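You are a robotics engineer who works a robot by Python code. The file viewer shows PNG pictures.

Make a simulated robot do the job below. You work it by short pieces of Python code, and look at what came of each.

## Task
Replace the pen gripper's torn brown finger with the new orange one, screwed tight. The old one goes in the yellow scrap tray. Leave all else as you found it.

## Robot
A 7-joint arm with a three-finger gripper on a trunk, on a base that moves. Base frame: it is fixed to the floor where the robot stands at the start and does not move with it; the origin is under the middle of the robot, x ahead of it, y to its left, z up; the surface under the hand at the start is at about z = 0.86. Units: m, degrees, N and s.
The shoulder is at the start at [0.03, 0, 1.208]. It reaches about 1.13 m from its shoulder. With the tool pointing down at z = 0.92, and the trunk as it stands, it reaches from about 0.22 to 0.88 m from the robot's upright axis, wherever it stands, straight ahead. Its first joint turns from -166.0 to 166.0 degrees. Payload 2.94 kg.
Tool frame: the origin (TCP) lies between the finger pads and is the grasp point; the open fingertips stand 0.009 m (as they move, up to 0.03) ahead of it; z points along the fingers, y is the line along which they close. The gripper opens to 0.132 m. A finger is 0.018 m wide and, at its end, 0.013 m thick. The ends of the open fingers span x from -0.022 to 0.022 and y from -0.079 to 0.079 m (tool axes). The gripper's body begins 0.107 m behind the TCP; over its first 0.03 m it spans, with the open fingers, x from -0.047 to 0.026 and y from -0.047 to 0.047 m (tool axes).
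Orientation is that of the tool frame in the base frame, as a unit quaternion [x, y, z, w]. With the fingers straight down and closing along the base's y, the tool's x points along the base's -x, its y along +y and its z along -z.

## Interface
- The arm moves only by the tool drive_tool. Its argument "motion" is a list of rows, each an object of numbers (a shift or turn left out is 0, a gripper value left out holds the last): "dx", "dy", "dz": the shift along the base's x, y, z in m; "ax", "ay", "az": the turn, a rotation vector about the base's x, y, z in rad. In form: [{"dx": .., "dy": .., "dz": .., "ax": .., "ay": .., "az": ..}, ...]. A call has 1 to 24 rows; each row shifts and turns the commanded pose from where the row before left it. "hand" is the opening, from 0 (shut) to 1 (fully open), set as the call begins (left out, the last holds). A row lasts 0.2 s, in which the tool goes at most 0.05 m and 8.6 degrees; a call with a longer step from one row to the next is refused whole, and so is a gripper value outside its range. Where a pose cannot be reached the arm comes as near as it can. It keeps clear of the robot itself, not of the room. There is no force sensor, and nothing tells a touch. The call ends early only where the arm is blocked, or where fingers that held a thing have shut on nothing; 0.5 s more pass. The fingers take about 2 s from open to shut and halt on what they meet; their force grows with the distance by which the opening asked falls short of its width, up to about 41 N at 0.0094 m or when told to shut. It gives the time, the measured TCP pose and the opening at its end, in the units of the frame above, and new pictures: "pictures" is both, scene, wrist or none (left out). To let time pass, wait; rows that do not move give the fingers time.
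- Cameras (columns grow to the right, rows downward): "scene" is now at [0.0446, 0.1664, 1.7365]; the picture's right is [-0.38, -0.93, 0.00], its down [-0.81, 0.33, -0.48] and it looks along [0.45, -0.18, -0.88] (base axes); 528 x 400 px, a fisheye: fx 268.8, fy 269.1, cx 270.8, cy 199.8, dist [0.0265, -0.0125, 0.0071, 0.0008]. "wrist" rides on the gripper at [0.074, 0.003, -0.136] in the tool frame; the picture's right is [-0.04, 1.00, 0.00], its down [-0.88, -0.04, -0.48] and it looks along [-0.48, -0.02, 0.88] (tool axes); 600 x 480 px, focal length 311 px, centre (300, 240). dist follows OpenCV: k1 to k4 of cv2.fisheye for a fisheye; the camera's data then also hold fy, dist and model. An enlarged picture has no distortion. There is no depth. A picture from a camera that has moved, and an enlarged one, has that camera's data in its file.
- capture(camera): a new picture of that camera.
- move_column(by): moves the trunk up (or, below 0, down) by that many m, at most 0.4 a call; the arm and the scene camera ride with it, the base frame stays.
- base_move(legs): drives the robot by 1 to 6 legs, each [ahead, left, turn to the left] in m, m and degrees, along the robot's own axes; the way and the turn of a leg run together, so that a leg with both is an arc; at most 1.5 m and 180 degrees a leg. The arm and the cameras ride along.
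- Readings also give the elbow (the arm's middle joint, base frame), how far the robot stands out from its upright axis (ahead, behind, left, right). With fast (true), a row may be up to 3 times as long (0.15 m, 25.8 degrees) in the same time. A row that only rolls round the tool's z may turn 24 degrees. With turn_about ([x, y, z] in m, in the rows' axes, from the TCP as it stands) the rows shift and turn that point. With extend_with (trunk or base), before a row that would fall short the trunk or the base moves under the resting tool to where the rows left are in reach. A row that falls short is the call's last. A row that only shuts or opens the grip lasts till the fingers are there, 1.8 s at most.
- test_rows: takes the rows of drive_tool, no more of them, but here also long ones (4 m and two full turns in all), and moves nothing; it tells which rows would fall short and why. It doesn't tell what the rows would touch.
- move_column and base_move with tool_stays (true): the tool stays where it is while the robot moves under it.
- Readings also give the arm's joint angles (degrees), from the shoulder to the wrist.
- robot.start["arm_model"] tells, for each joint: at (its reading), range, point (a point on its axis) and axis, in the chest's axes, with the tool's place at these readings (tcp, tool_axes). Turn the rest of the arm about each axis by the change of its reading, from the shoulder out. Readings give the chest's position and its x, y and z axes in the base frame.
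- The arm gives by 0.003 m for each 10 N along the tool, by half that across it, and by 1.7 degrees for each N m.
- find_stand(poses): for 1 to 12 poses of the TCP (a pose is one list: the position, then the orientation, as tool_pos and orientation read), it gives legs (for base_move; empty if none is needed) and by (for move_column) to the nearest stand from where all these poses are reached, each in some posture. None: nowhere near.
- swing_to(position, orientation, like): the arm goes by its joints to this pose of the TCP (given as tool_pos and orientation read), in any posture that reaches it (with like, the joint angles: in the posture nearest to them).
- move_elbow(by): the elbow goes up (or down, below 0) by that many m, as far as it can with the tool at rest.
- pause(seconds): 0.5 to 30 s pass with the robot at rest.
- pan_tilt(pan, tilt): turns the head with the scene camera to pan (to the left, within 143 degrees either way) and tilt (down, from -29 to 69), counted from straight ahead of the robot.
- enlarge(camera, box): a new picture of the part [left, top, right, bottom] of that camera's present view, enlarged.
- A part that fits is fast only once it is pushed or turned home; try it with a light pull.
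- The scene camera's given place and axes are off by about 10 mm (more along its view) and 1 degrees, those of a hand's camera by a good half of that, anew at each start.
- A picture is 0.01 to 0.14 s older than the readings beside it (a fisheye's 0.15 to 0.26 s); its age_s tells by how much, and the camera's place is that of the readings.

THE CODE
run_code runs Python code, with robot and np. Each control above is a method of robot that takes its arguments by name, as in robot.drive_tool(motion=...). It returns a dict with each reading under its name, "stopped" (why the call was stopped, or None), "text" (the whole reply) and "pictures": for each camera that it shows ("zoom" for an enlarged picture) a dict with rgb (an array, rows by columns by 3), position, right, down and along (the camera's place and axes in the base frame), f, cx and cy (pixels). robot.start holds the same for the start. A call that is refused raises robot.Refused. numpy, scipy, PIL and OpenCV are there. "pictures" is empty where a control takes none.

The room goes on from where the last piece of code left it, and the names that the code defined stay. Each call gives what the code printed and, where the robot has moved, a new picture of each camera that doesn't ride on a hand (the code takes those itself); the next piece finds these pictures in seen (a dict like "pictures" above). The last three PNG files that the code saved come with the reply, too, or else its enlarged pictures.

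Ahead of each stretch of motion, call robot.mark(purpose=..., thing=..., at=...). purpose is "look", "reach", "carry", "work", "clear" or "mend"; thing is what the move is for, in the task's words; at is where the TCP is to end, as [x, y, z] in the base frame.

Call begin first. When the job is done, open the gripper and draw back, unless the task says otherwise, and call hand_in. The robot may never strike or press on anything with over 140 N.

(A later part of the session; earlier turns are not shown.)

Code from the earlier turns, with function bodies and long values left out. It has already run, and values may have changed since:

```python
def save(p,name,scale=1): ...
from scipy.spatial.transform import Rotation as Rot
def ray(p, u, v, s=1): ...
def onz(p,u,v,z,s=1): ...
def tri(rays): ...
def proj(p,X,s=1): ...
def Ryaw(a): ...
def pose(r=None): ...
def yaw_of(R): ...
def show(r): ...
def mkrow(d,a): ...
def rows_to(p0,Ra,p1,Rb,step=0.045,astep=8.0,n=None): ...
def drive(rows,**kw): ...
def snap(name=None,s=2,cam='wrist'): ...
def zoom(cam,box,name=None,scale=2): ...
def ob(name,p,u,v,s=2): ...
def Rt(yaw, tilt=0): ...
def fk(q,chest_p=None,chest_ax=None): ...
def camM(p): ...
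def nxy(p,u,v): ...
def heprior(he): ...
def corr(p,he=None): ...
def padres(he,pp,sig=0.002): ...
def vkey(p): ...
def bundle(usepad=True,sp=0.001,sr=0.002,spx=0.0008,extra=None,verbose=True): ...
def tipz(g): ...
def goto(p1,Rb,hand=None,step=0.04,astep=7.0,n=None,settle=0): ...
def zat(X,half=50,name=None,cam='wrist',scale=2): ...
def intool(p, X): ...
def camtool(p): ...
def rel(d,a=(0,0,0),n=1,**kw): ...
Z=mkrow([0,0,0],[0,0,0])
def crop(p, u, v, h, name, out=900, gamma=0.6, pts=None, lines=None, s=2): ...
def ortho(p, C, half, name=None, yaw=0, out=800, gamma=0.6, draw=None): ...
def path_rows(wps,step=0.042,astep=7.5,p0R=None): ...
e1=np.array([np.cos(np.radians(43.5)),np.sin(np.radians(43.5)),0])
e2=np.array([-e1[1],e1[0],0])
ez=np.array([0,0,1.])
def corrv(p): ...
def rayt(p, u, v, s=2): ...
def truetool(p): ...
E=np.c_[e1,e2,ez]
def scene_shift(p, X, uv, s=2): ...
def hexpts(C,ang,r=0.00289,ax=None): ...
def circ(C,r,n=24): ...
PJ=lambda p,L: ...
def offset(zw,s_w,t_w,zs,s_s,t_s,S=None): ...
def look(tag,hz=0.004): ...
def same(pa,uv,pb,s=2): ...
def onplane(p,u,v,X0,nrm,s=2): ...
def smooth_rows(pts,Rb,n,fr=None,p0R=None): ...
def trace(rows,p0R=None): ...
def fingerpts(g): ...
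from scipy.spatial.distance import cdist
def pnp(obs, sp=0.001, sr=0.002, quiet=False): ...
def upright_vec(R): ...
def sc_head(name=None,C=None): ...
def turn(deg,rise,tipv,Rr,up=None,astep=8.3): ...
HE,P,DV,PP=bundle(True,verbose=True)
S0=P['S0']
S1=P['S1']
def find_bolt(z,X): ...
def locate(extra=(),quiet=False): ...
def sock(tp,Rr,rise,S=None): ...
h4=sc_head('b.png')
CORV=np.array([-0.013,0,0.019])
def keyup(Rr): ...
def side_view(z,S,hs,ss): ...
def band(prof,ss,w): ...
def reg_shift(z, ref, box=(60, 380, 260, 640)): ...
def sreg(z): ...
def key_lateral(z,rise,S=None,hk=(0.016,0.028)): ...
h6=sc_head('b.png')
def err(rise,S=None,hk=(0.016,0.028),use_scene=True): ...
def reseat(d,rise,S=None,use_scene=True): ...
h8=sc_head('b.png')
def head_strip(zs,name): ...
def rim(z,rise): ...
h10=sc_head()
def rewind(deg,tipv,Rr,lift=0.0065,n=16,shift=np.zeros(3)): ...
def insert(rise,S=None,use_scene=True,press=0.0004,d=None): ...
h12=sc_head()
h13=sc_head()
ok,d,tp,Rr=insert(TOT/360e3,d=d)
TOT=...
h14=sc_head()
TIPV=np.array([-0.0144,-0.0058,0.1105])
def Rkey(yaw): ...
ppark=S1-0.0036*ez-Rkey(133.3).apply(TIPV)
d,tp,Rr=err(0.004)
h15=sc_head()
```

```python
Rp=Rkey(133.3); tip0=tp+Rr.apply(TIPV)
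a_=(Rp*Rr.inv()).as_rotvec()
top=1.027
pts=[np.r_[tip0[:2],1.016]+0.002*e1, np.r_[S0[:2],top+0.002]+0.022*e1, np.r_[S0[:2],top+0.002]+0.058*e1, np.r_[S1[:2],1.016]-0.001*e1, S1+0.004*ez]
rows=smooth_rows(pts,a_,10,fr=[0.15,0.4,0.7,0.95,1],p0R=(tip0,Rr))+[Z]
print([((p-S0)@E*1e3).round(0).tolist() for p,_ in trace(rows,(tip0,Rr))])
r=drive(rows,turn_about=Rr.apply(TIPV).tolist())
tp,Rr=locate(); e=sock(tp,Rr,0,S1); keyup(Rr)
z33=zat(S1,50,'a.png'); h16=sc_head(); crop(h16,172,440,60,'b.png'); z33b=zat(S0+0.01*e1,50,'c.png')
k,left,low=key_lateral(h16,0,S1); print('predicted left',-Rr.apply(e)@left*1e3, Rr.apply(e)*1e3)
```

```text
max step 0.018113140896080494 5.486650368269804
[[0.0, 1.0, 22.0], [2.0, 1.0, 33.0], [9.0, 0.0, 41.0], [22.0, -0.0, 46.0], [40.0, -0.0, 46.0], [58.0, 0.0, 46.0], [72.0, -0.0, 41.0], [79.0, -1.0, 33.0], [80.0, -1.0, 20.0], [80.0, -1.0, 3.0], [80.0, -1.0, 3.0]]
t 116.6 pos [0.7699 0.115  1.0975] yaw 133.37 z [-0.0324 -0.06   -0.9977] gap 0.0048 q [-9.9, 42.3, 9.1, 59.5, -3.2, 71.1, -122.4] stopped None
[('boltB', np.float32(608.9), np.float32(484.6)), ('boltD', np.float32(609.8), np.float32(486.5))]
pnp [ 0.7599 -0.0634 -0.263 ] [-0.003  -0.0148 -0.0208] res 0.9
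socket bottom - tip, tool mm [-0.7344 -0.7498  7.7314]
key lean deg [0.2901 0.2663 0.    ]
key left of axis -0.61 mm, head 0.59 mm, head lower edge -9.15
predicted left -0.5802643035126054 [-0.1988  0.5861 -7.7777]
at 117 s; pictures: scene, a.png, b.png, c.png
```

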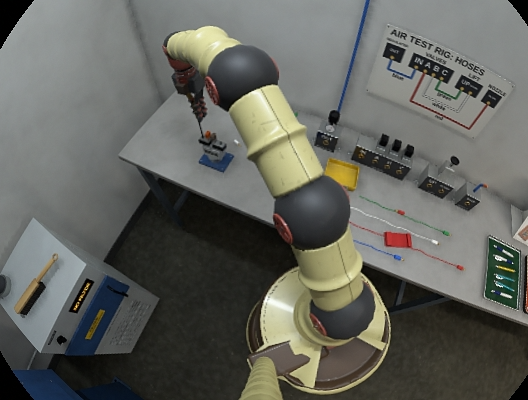

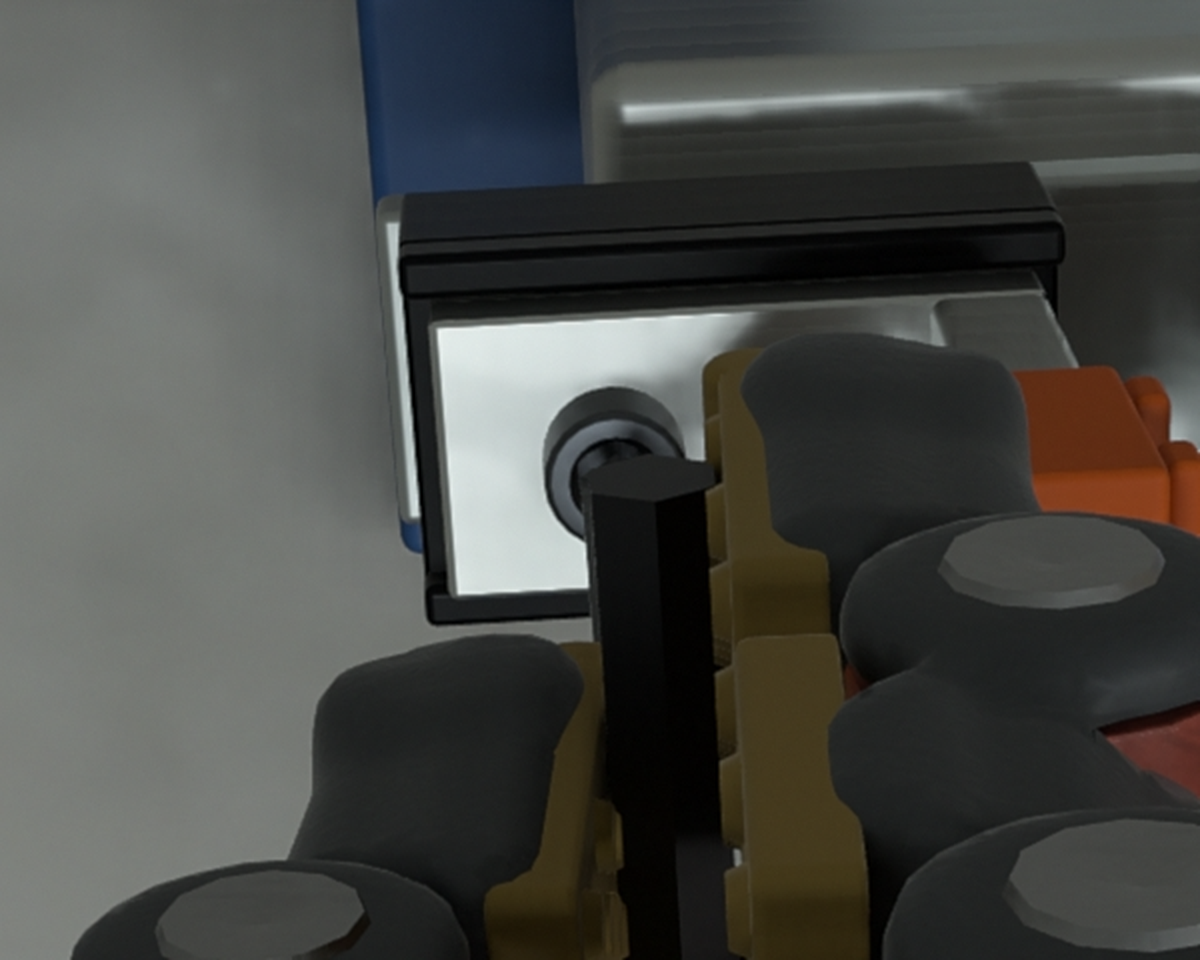

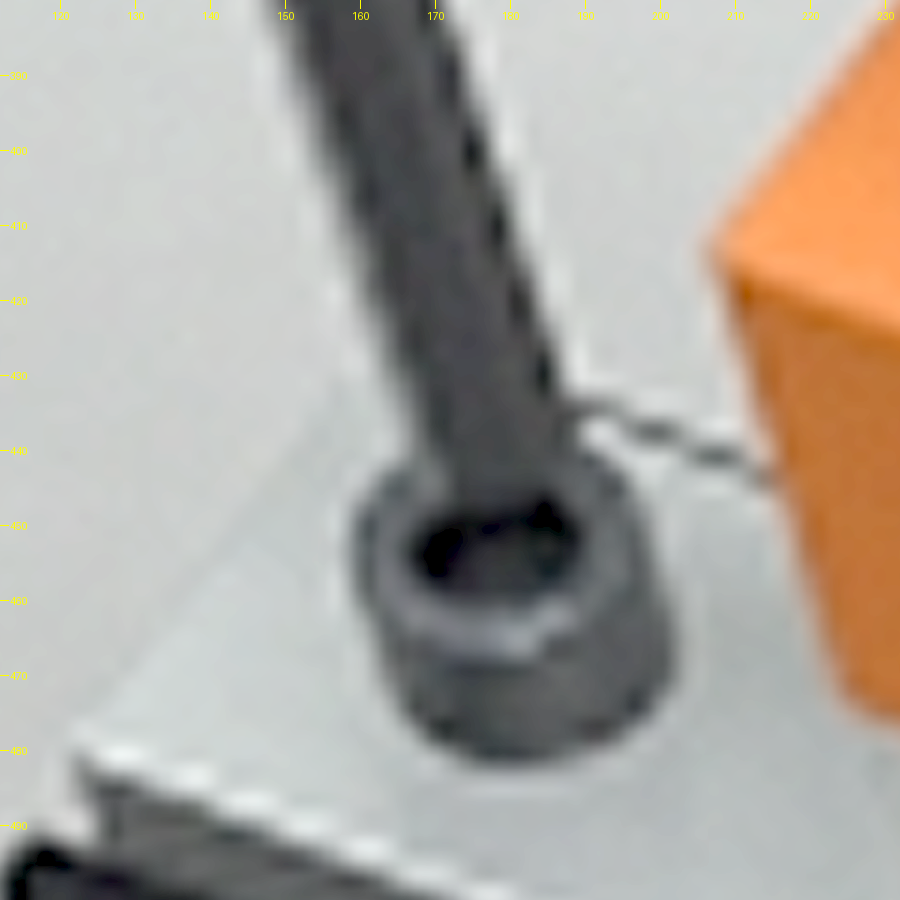

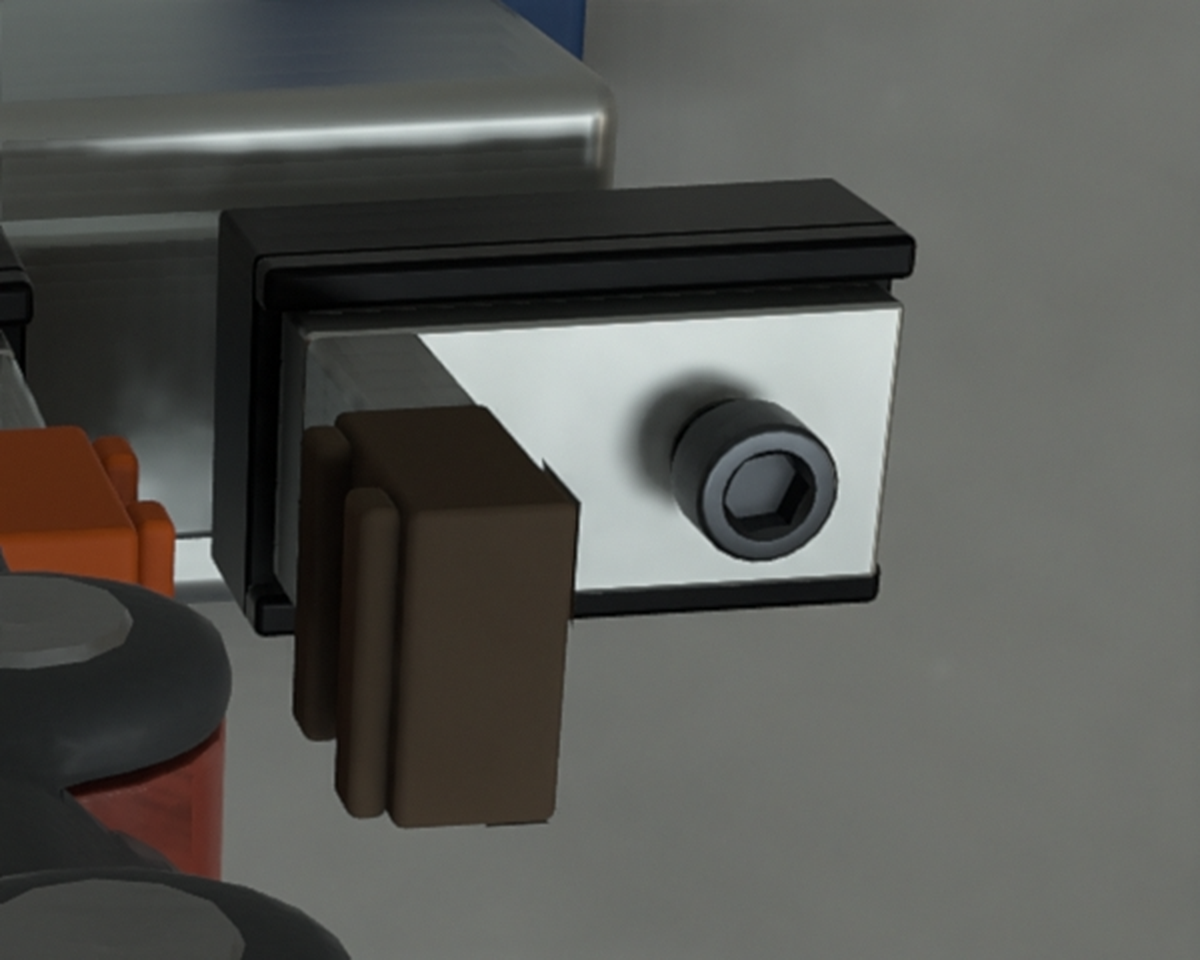

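```python
ok,d,tp,Rr=insert(0,S1); print(ok)
z34=zat(S1,50,'a.png'); h17=sc_head(); crop(h17,172,440,60,'b.png')
```

```text
socket bottom - tip, tool mm [-0.7349 -0.7494  7.7325]
key left of axis -0.61 mm, head 0.53 mm, head lower edge -9.16
  scene-wrist 0.06
t 117.7 pos [0.7708 0.1164 1.0912] yaw 133.37 z [-0.0324 -0.06   -0.9977] gap 0.0048 q [-10.0, 42.7, 9.4, 59.5, -3.2, 70.5, -122.3] stopped None
socket bottom - tip, tool mm [-0.3294  0.2958  0.6066]
key left of axis 0.59 mm, head 0.70 mm, head lower edge -9.08
  scene-wrist -0.37
True
at 118 s; pictures: scene, a.png, b.png
```

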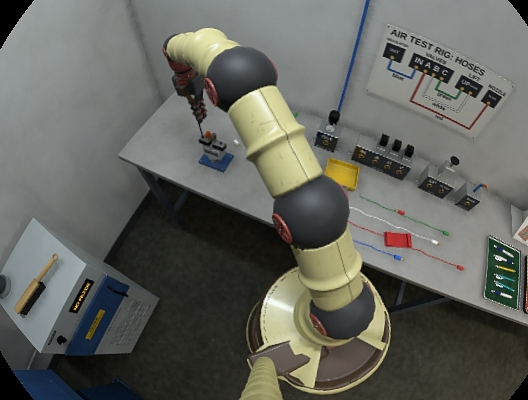

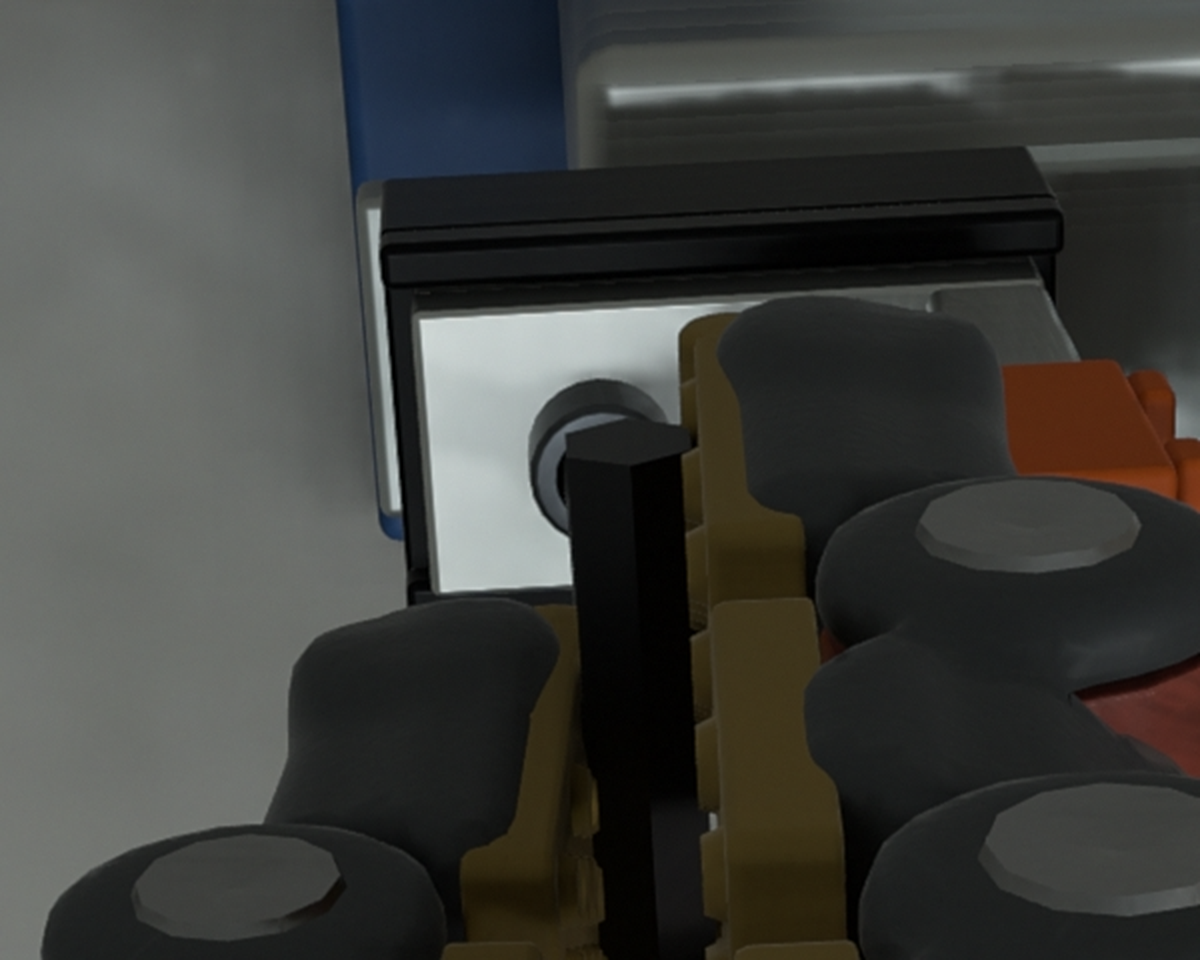

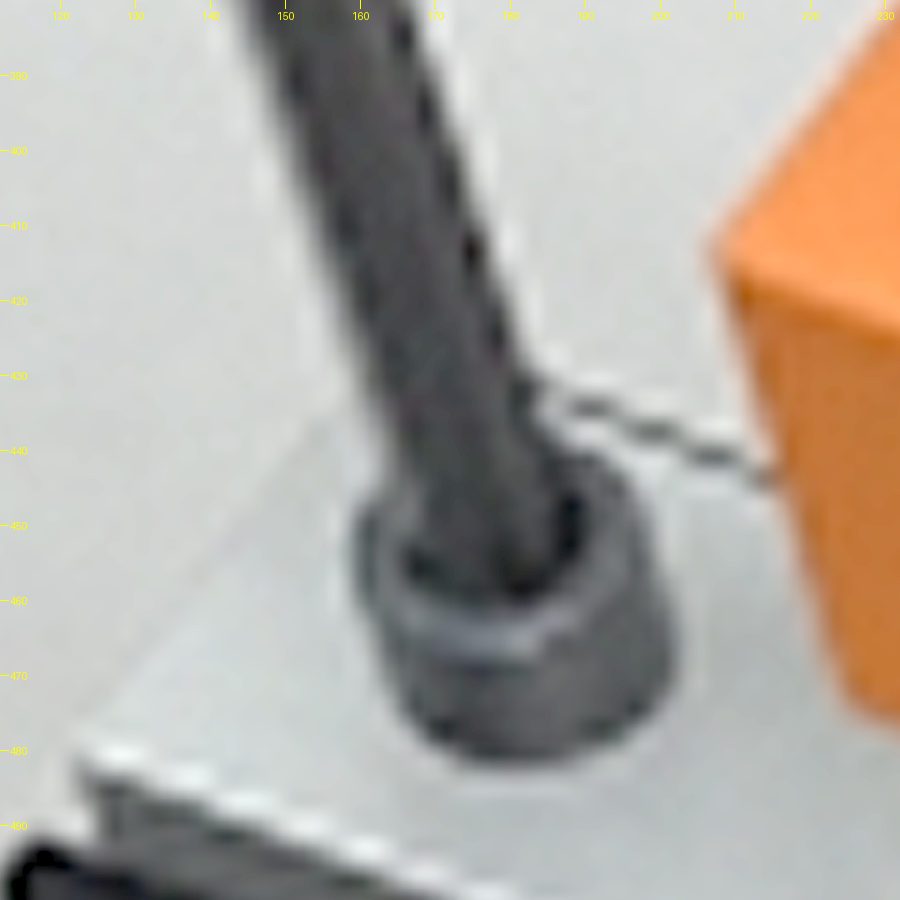

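```python
robot.mark(purpose='clear',thing='hex key standing in the other screw',at=(tp+0.03*ez).tolist())
r=drive([Z],hand=0.16)
z35=zat(S1+0.05*ez,80,'c.png')
def lean(S=None):
    S=S1 if S is None else S
    z=zat(S+0.05*ez,25,None,cam='scene'); return z
l0=lean()
Rs=Rt(43.3); ps=np.r_[(S0-0.0065*e1)[:2],1.0073]
robot.mark(purpose='reach',thing='loose screw',at=ps.tolist())
p0=tp
pts=[p0+0.024*ez, p0+0.028*ez-0.04*e1+0.005*e2, np.r_[ps[:2],1.10]+0.006*e1, np.r_[ps[:2],1.06]-0.002*e1, ps+0.02*ez-0.001*e1]
rows=smooth_rows(pts,Rs,15,fr=[0.0,0.3,0.6,0.87,1],p0R=(tp,Rr))+[Z]
Rl=Rt(133.3,-5); keyp=np.array([S1-0.0036*ez+Rl.apply([0,0,-s]) for s in np.linspace(0,0.092,30)]+[S1-0.0036*ez+Rl.apply([s,0,-0.092]) for s in np.linspace(0,0.033,12)])
upr=np.array([S0+a*e1+b*e2+c*ez for a in np.linspace(0.022,0.058,10) for b in (-0.01,0,0.01) for c in np.linspace(0,0.033,8)])
print([round(cdist(p+R.apply(fingerpts(0.021)),keyp).min()*1e3) for p,R in trace(rows,(tp,Rr))])
print([round(cdist(p+R.apply(fingerpts(0.021)),upr).min()*1e3) for p,R in trace(rows,(tp,Rr))])
save(l0,'b.png',2)
```

```text
t 118.8 pos [0.7704 0.1168 1.0887] yaw 133.37 z [-0.035  -0.061  -0.9975] gap 0.0208 q [-10.0, 42.8, 9.4, 59.5, -3.3, 70.5, -122.3] stopped None
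max step 0.018122059106225163 11.022789216167787
[11, 15, 18, 17, 17, 23, 35, 50, 59, 63, 69, 72, 70, 69, 67, 67]
[57, 66, 70, 72, 73, 73, 70, 63, 55, 45, 32, 19, 11, 9, 8, 8]
at 119 s; pictures: scene, c.png, b.png
```

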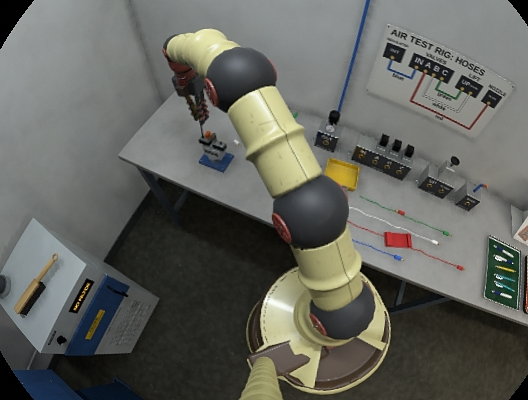

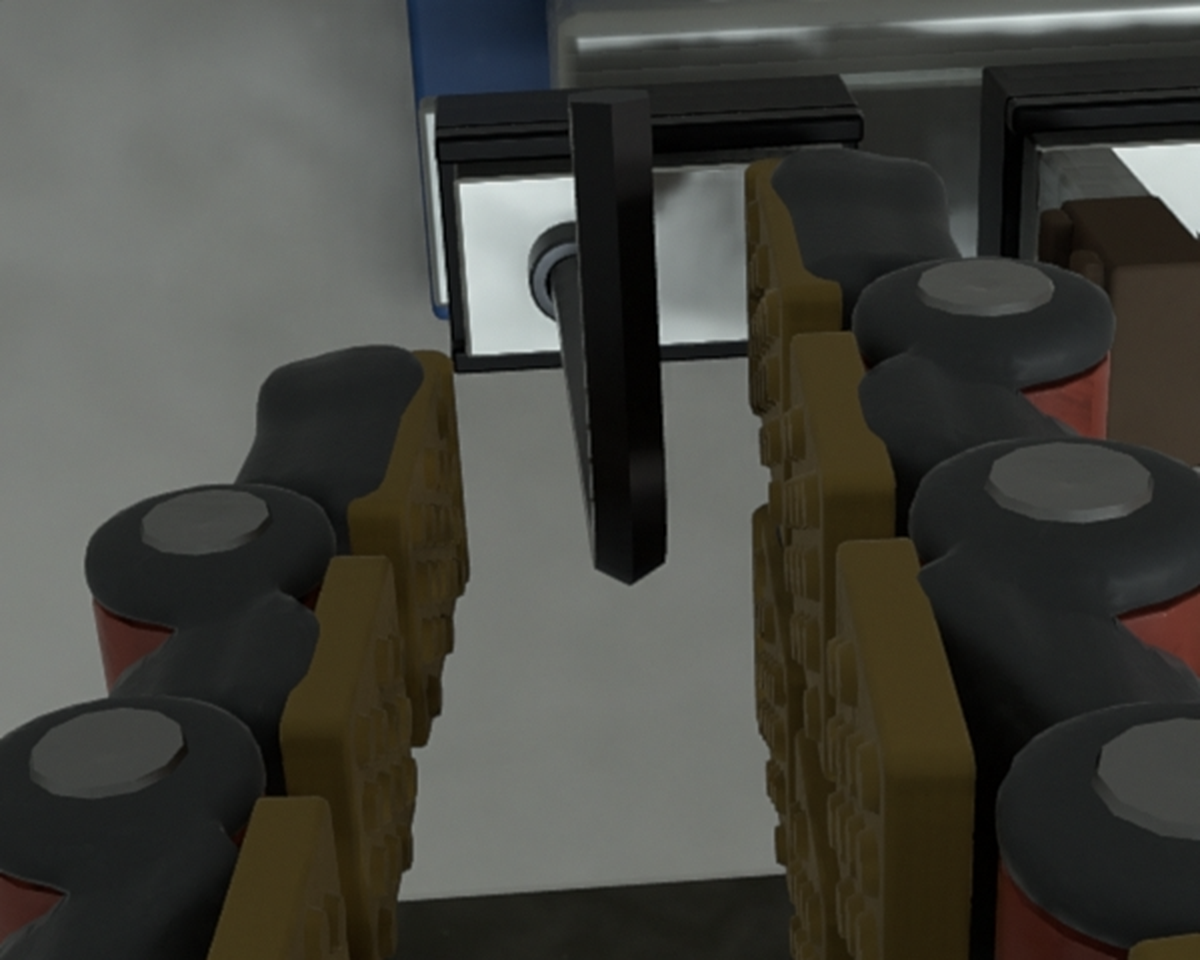

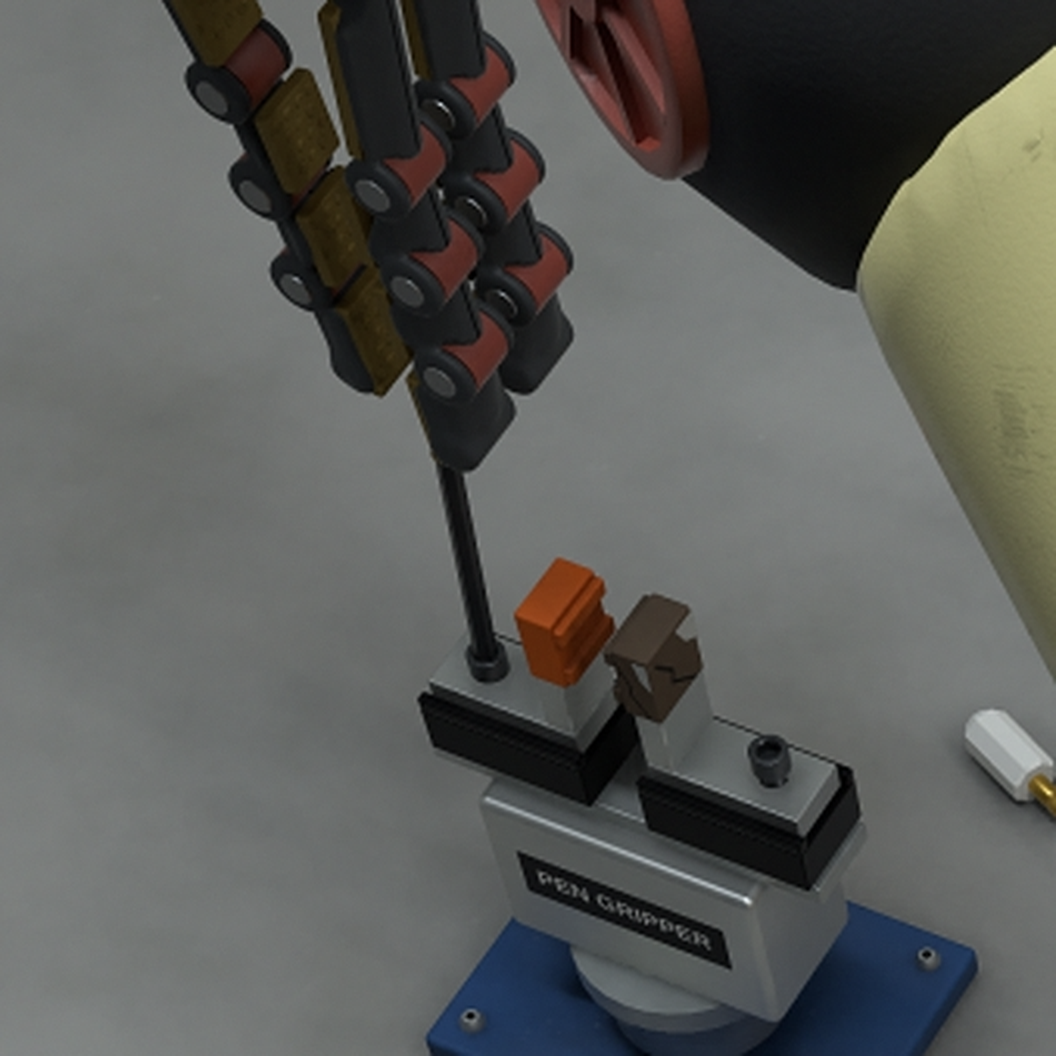

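```python
tp,Rr=locate(); kend0=onz(corrv(z35),609,97,S1[2]+0.085,2); print('key end',(kend0-S1)@E*1e3)
rows=smooth_rows(pts,Rs,18,fr=[0.0,0.26,0.53,0.8,1],p0R=(tp,Rr))+[Z]
r=drive(rows)
l1=lean(); save(l1,'b.png',2)
tp,Rr=locate()
z36=zat(S0+0.01*e1,70,'a.png')
w36=snap('w.png')
```

```text
[('boltB', np.float32(602.1), np.float32(461.8)), ('boltD', np.float32(589.9), np.float32(464.6))]
pnp [-0.8313  0.5267 -0.4113] [ 0.0095  0.0155 -0.019 ] res 0.7
key end [ -1.3686 -41.9518  85.    ]
max step 0.015330221703430229 8.219700971989997
t 122.7 pos [0.6959 0.0647 1.0264] yaw 43.18 z [ 0.  0. -1.] gap 0.0208 q [-5.4, 29.9, 19.4, 77.8, 0.1, 52.6, -37.8] stopped None
[('boltA', np.float32(605.2), np.float32(460.8)), ('boltB', np.float32(607.0), np.float32(461.2))]
pnp [ 0.9683  0.5514 -0.0841] [ 0.0081 -0.0158  0.0025] res 0.3
at 123 s; pictures: scene, b.png, a.png, w.png
```

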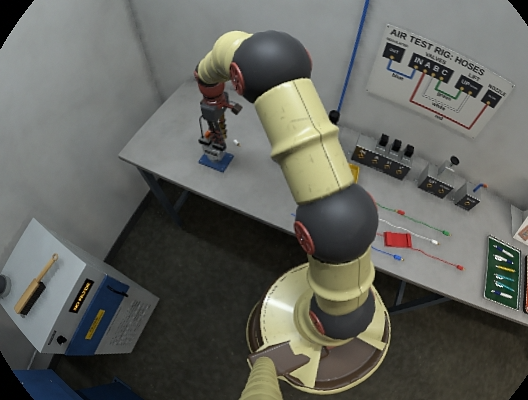

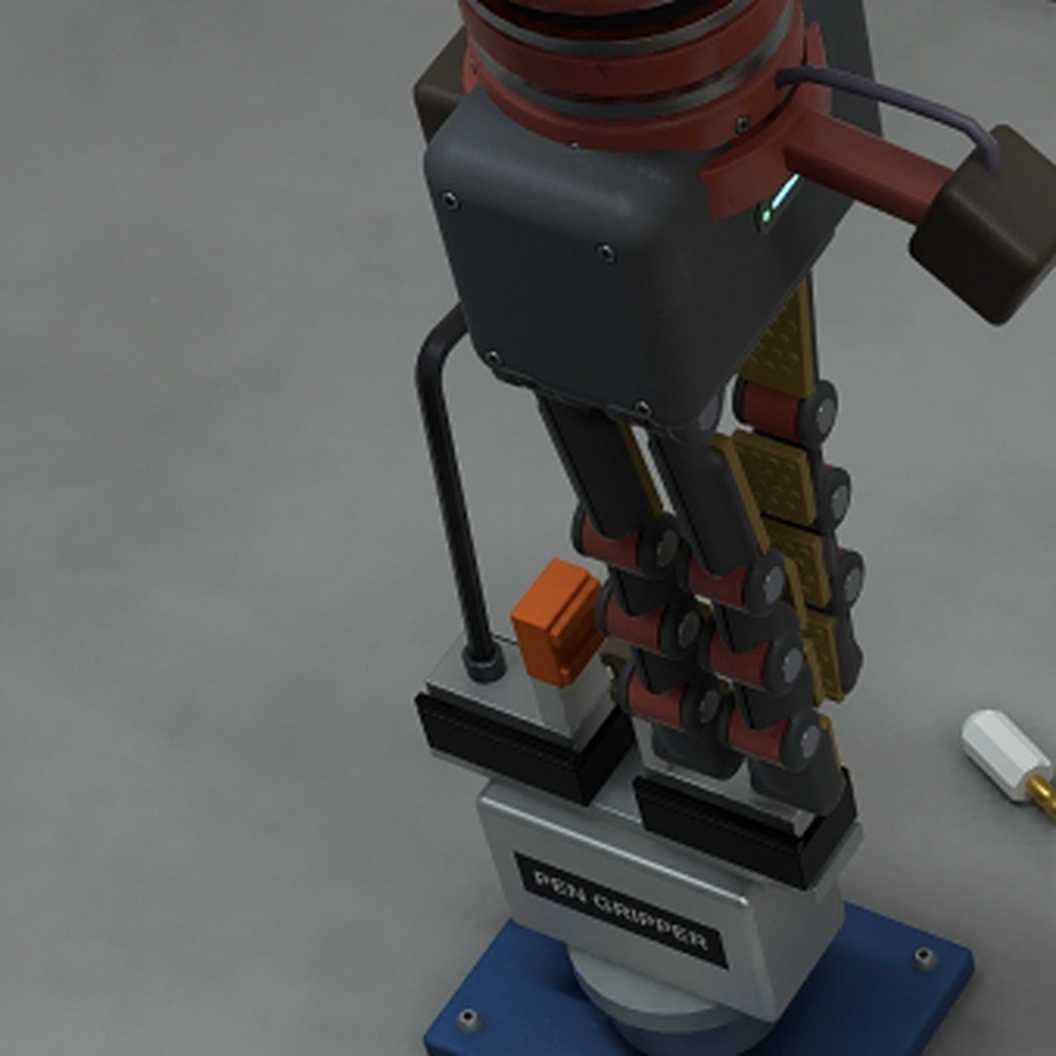

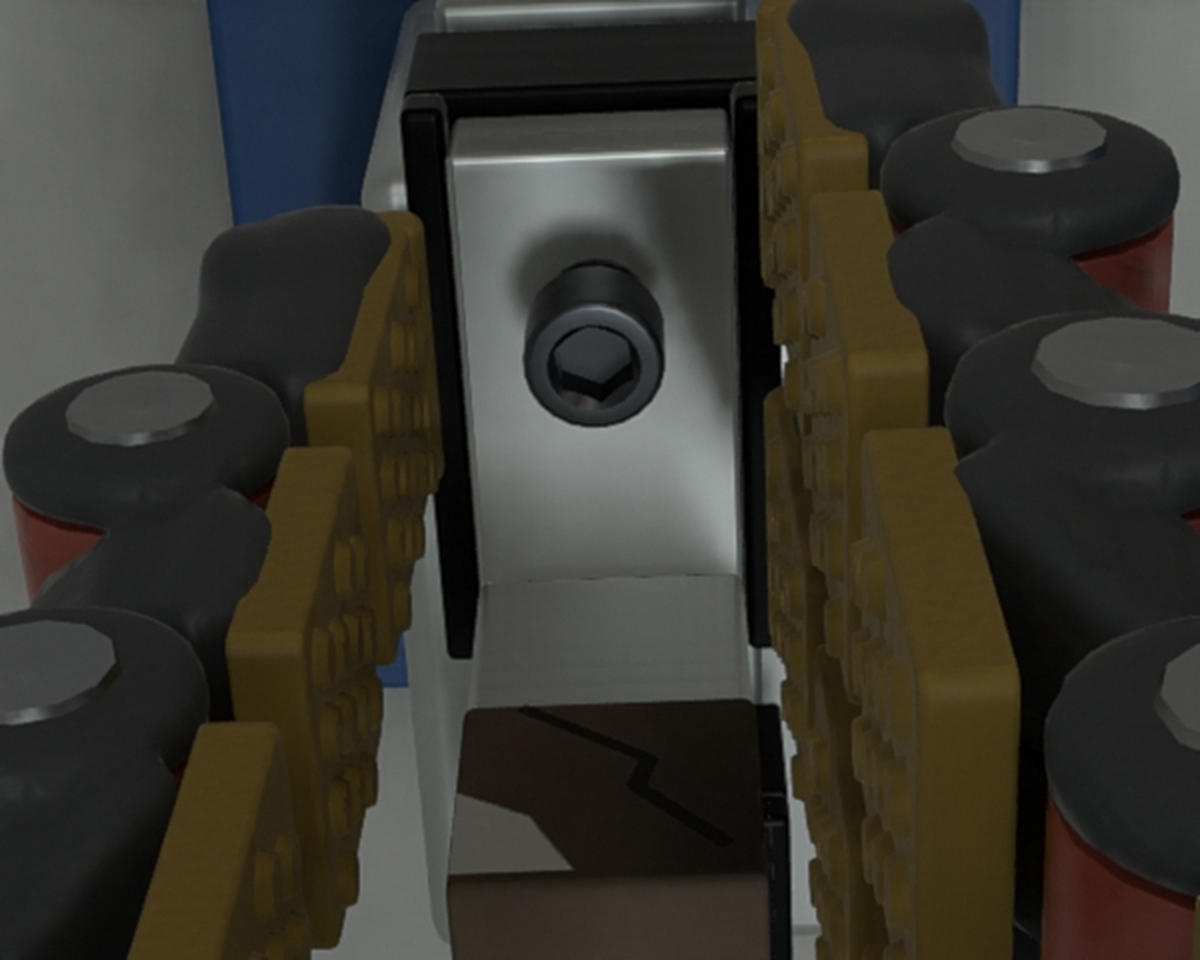

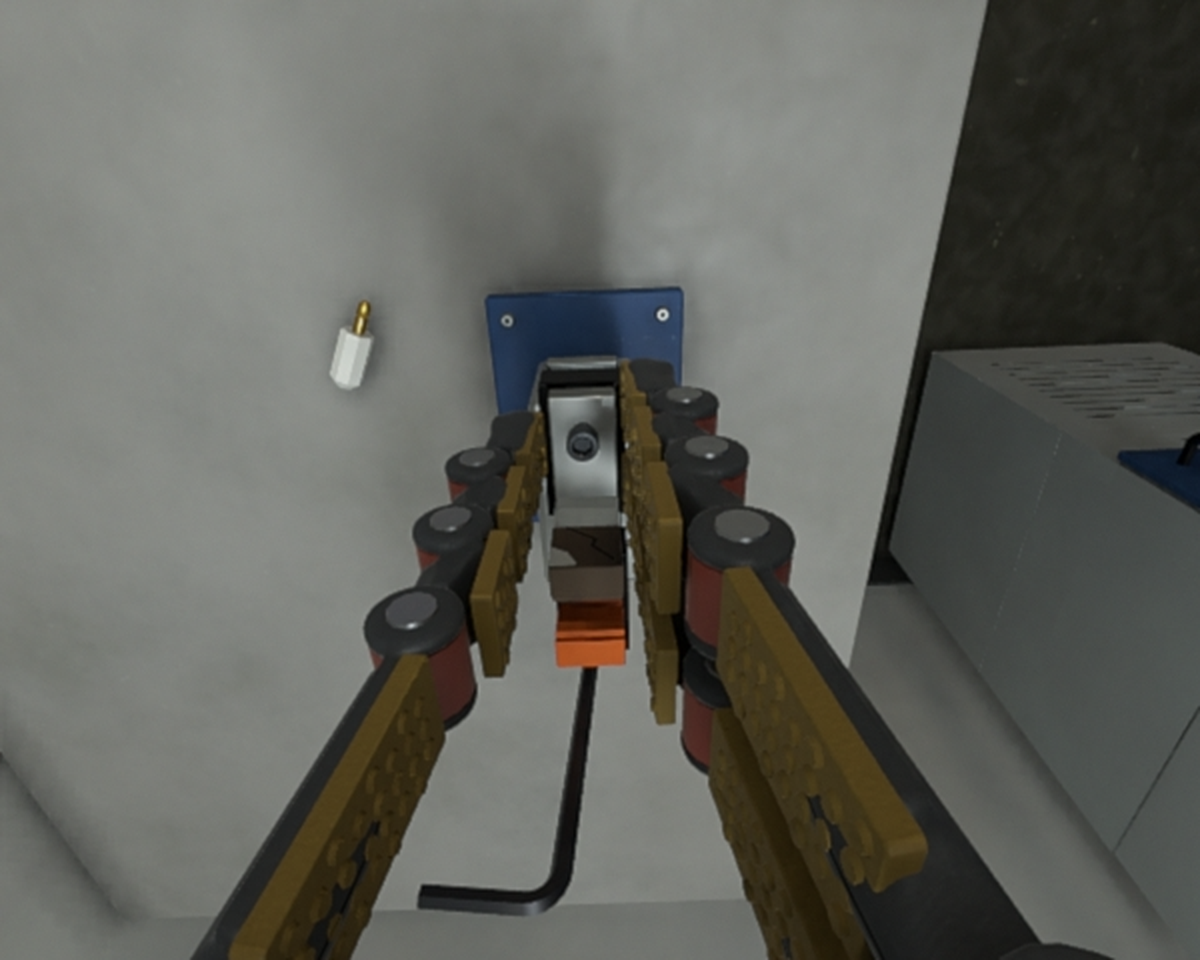

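```python
Hd,e=tri([ray(corrv(z33b),770,496,2),ray(corrv(z36),594,369,2)]); print((Hd-S0)@E*1e3,e)
Hd=onz(corrv(z36),594,369,S0[2]+0.0038,2); v=Rr.inv().apply(Hd-tp); print((Hd-S0)@E*1e3,v*1e3)
print('key end',(onz(corrv(w36),420,896,S1[2]+0.085,2)-S1)@E*1e3)
for uv in [(449,164),(728,153)]: print((onz(corrv(z36),*uv,S0[2]-0.006,2)-S0)@E*1e3)
HEADV=np.array([-0.0065,0,0.0202])
d=Rr.apply(v-HEADV)
r=drive([mkrow(np.r_[d[:2],d[2]*0.4],[0,0,0]),mkrow([0,0,d[2]*0.4],[0,0,0]),mkrow([0,0,d[2]*0.2],[0,0,0])])
tp,Rr=locate(); print(Rr.inv().apply(Hd-tp)*1e3)
z37=zat(S0+0.002*e1,70,'a.png')
```

```text
[ 0.0278 -0.2534  3.8891] [0.0002, 0.0002]
[ 0.1479 -0.116   3.8   ] [-7.3843 -0.7448 40.5381]
key end [  0.3085 -42.537   85.    ]
[-11.538   -9.7722  -6.    ]
[-11.4603   9.7826  -6.    ]
t 123.6 pos [0.6999 0.0638 1.0081] yaw 43.33 z [-0.0026  0.0011 -1.    ] gap 0.0208 q [-5.4, 31.2, 20.0, 77.4, 0.2, 51.0, -38.0] stopped None
[('boltA', np.float32(595.5), np.float32(486.4)), ('boltB', np.float32(594.4), np.float32(487.1))]
pnp [-0.1802 -0.0626 -0.1366] [-0.0023  0.0022  0.0056] res 0.3
[-6.183   1.007  20.8903]
at 124 s; pictures: scene, a.png
```

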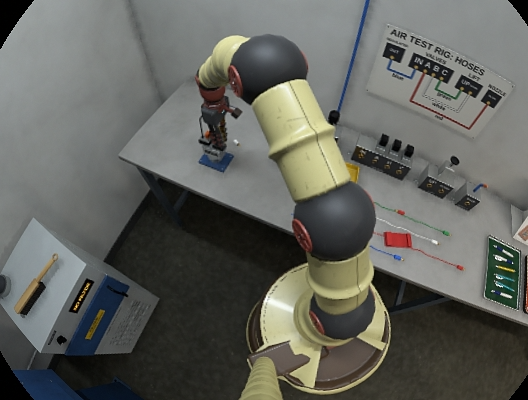

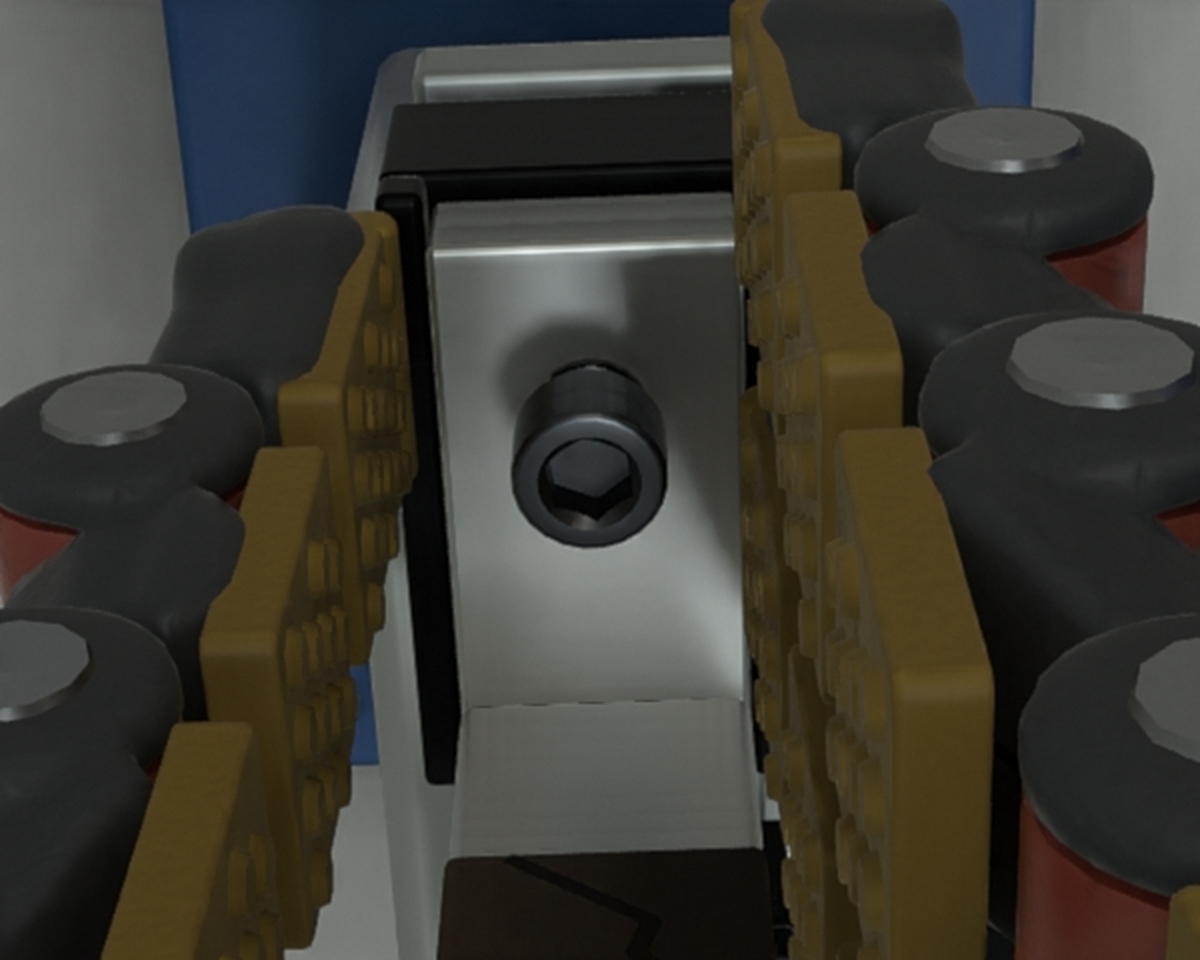

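```python
r=drive([mkrow(Rr.apply([0.0002,0.0007,0.0004]),[0,0,0]),Z,Z],hand=0.038)
tp,Rr=locate(); print(Rr.inv().apply(Hd-tp)*1e3)
z38=zat(S0+0.002*e1,70,'a.png')
z38s=zat(S0+0.02*ez,25,'b.png',cam='scene')
```

```text
t 125.2 pos [0.6991 0.0644 1.0072] yaw 43.33 z [-0.0045  0.0004 -1.    ] gap 0.0096 q [-5.4, 31.3, 20.1, 77.4, 0.1, 51.1, -37.9] stopped None
[('boltA', np.float32(600.0), np.float32(473.1)), ('boltB', np.float32(595.4), np.float32(473.2))]
pnp [-0.0903  0.4707 -0.2709] [0.0056 0.0015 0.0064] res 0.3
[-6.5     0.288  19.8658]
at 125 s; pictures: scene, a.png, b.png
```

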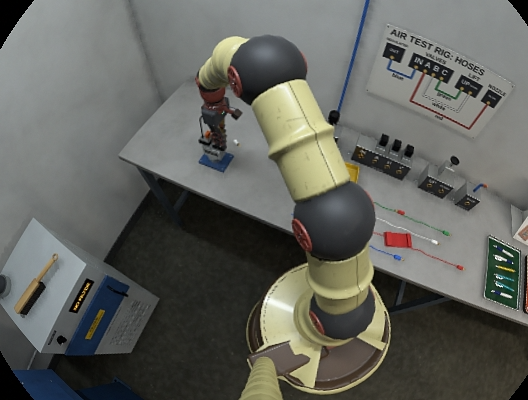

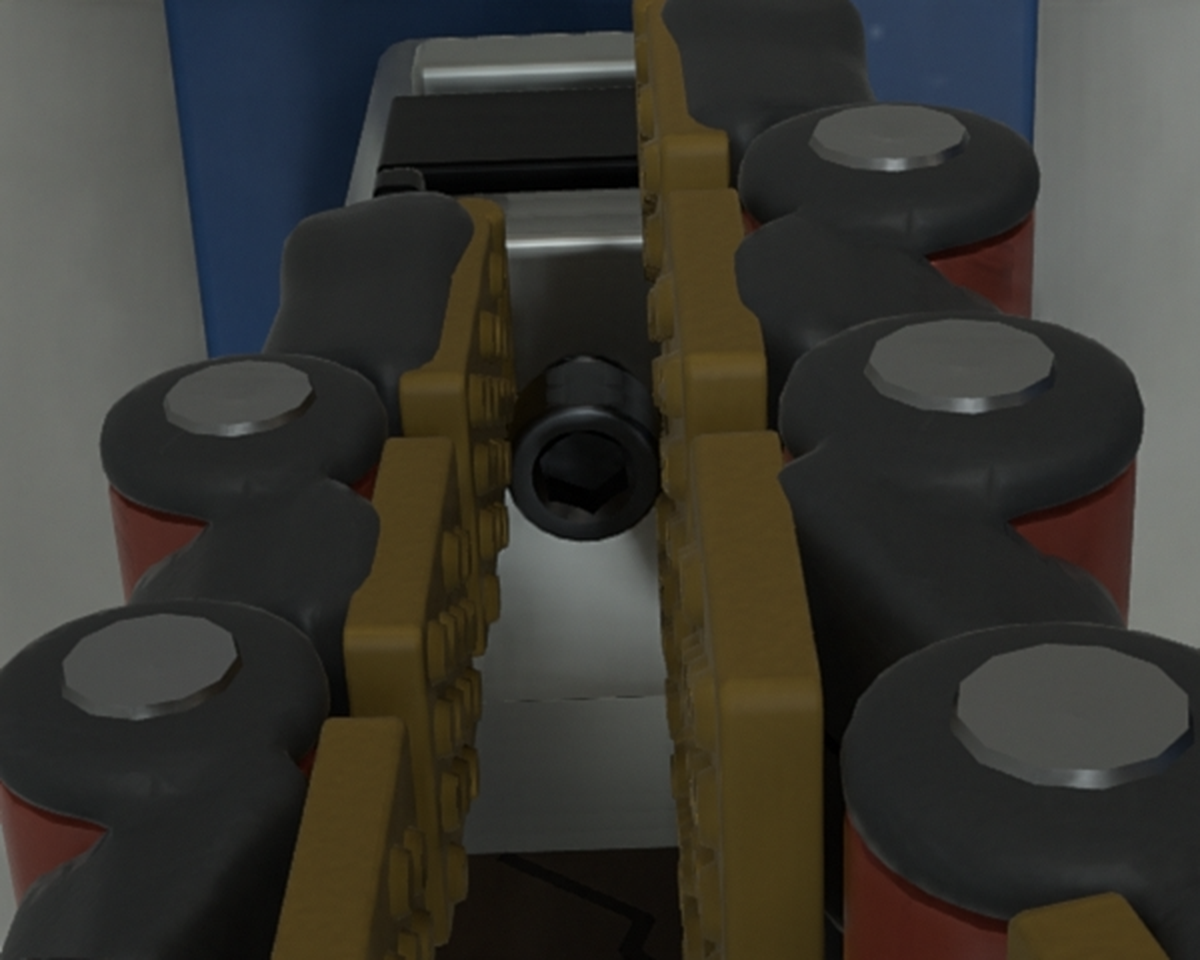

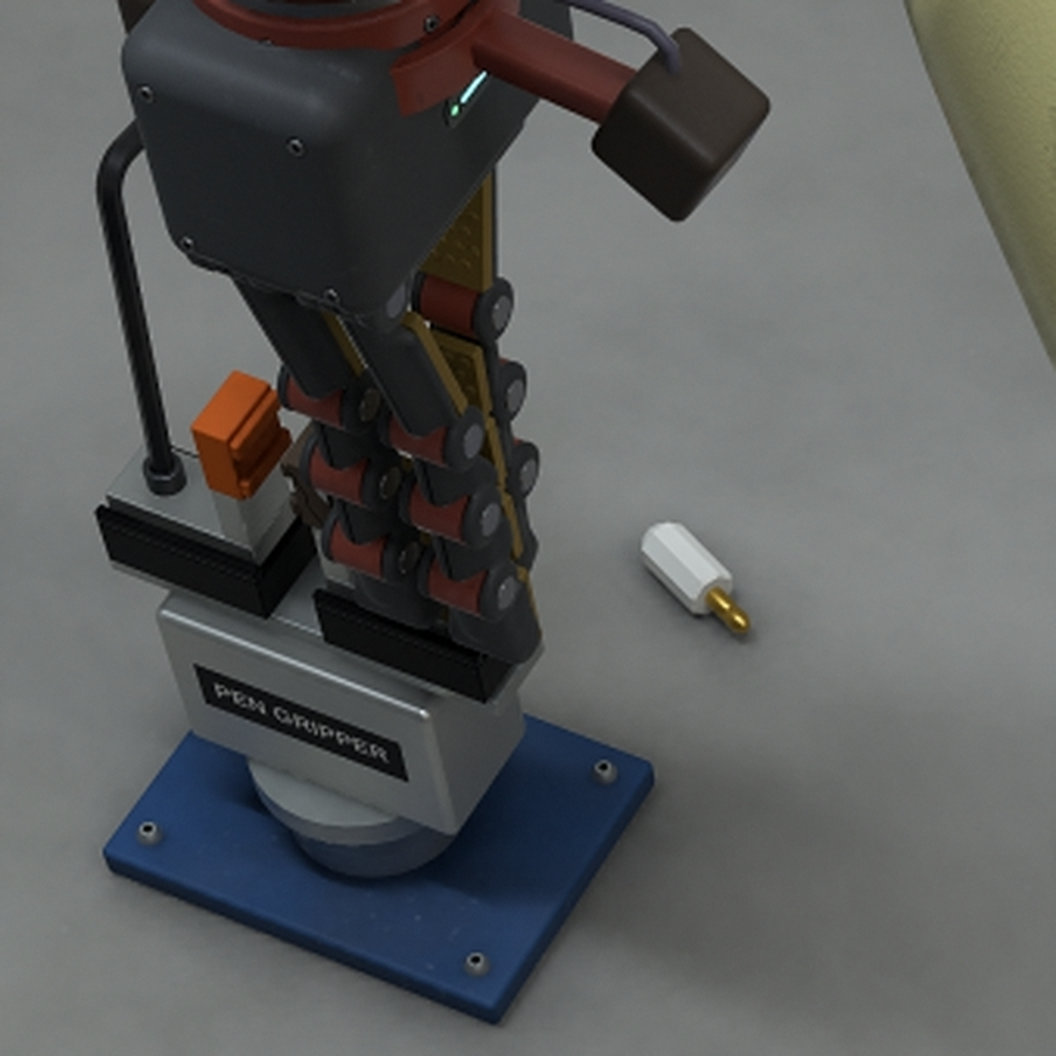

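```python
NH=P['nf_hole']; nax=(P['nf_u2']-P['nf_c1']); nyaw=np.degrees(np.arctan2(nax[1],nax[0])); print(NH,nyaw)
Rn=Rt(nyaw); pn=NH+0.0098*ez-Rn.apply(HEADV)
robot.mark(purpose='carry',thing='screw to the hole of the new orange finger',at=pn.tolist())
r=drive([mkrow(0.002*ez,[0,0,0]),mkrow(0.003*ez,[0,0,0]),mkrow(0.003*ez,[0,0,0]),mkrow(0.004*ez,[0,0,0]),mkrow(0.006*ez,[0,0,0])])
tp,Rr=locate()
z39=zat(tp+Rr.apply([0,0,0.03]),60,'a.png')
z39s=zat(S0+0.02*ez,25,'b.png',cam='scene')
```

```text
[ 0.6067 -0.1911  0.8717] 24.971335491606485
t 126.7 pos [0.6979 0.0648 1.0258] yaw 43.33 z [-0.0045  0.0004 -1.    ] gap 0.0096 q [-5.5, 30.3, 19.4, 77.4, 0.0, 52.9, -37.8] stopped None
[('boltA', np.float32(613.2), np.float32(469.3)), ('boltB', np.float32(609.9), np.float32(467.6))]
pnp [ 0.8761  0.134  -0.2371] [ 0.0009 -0.014   0.0025] res 0.4
at 127 s; pictures: scene, a.png, b.png
```

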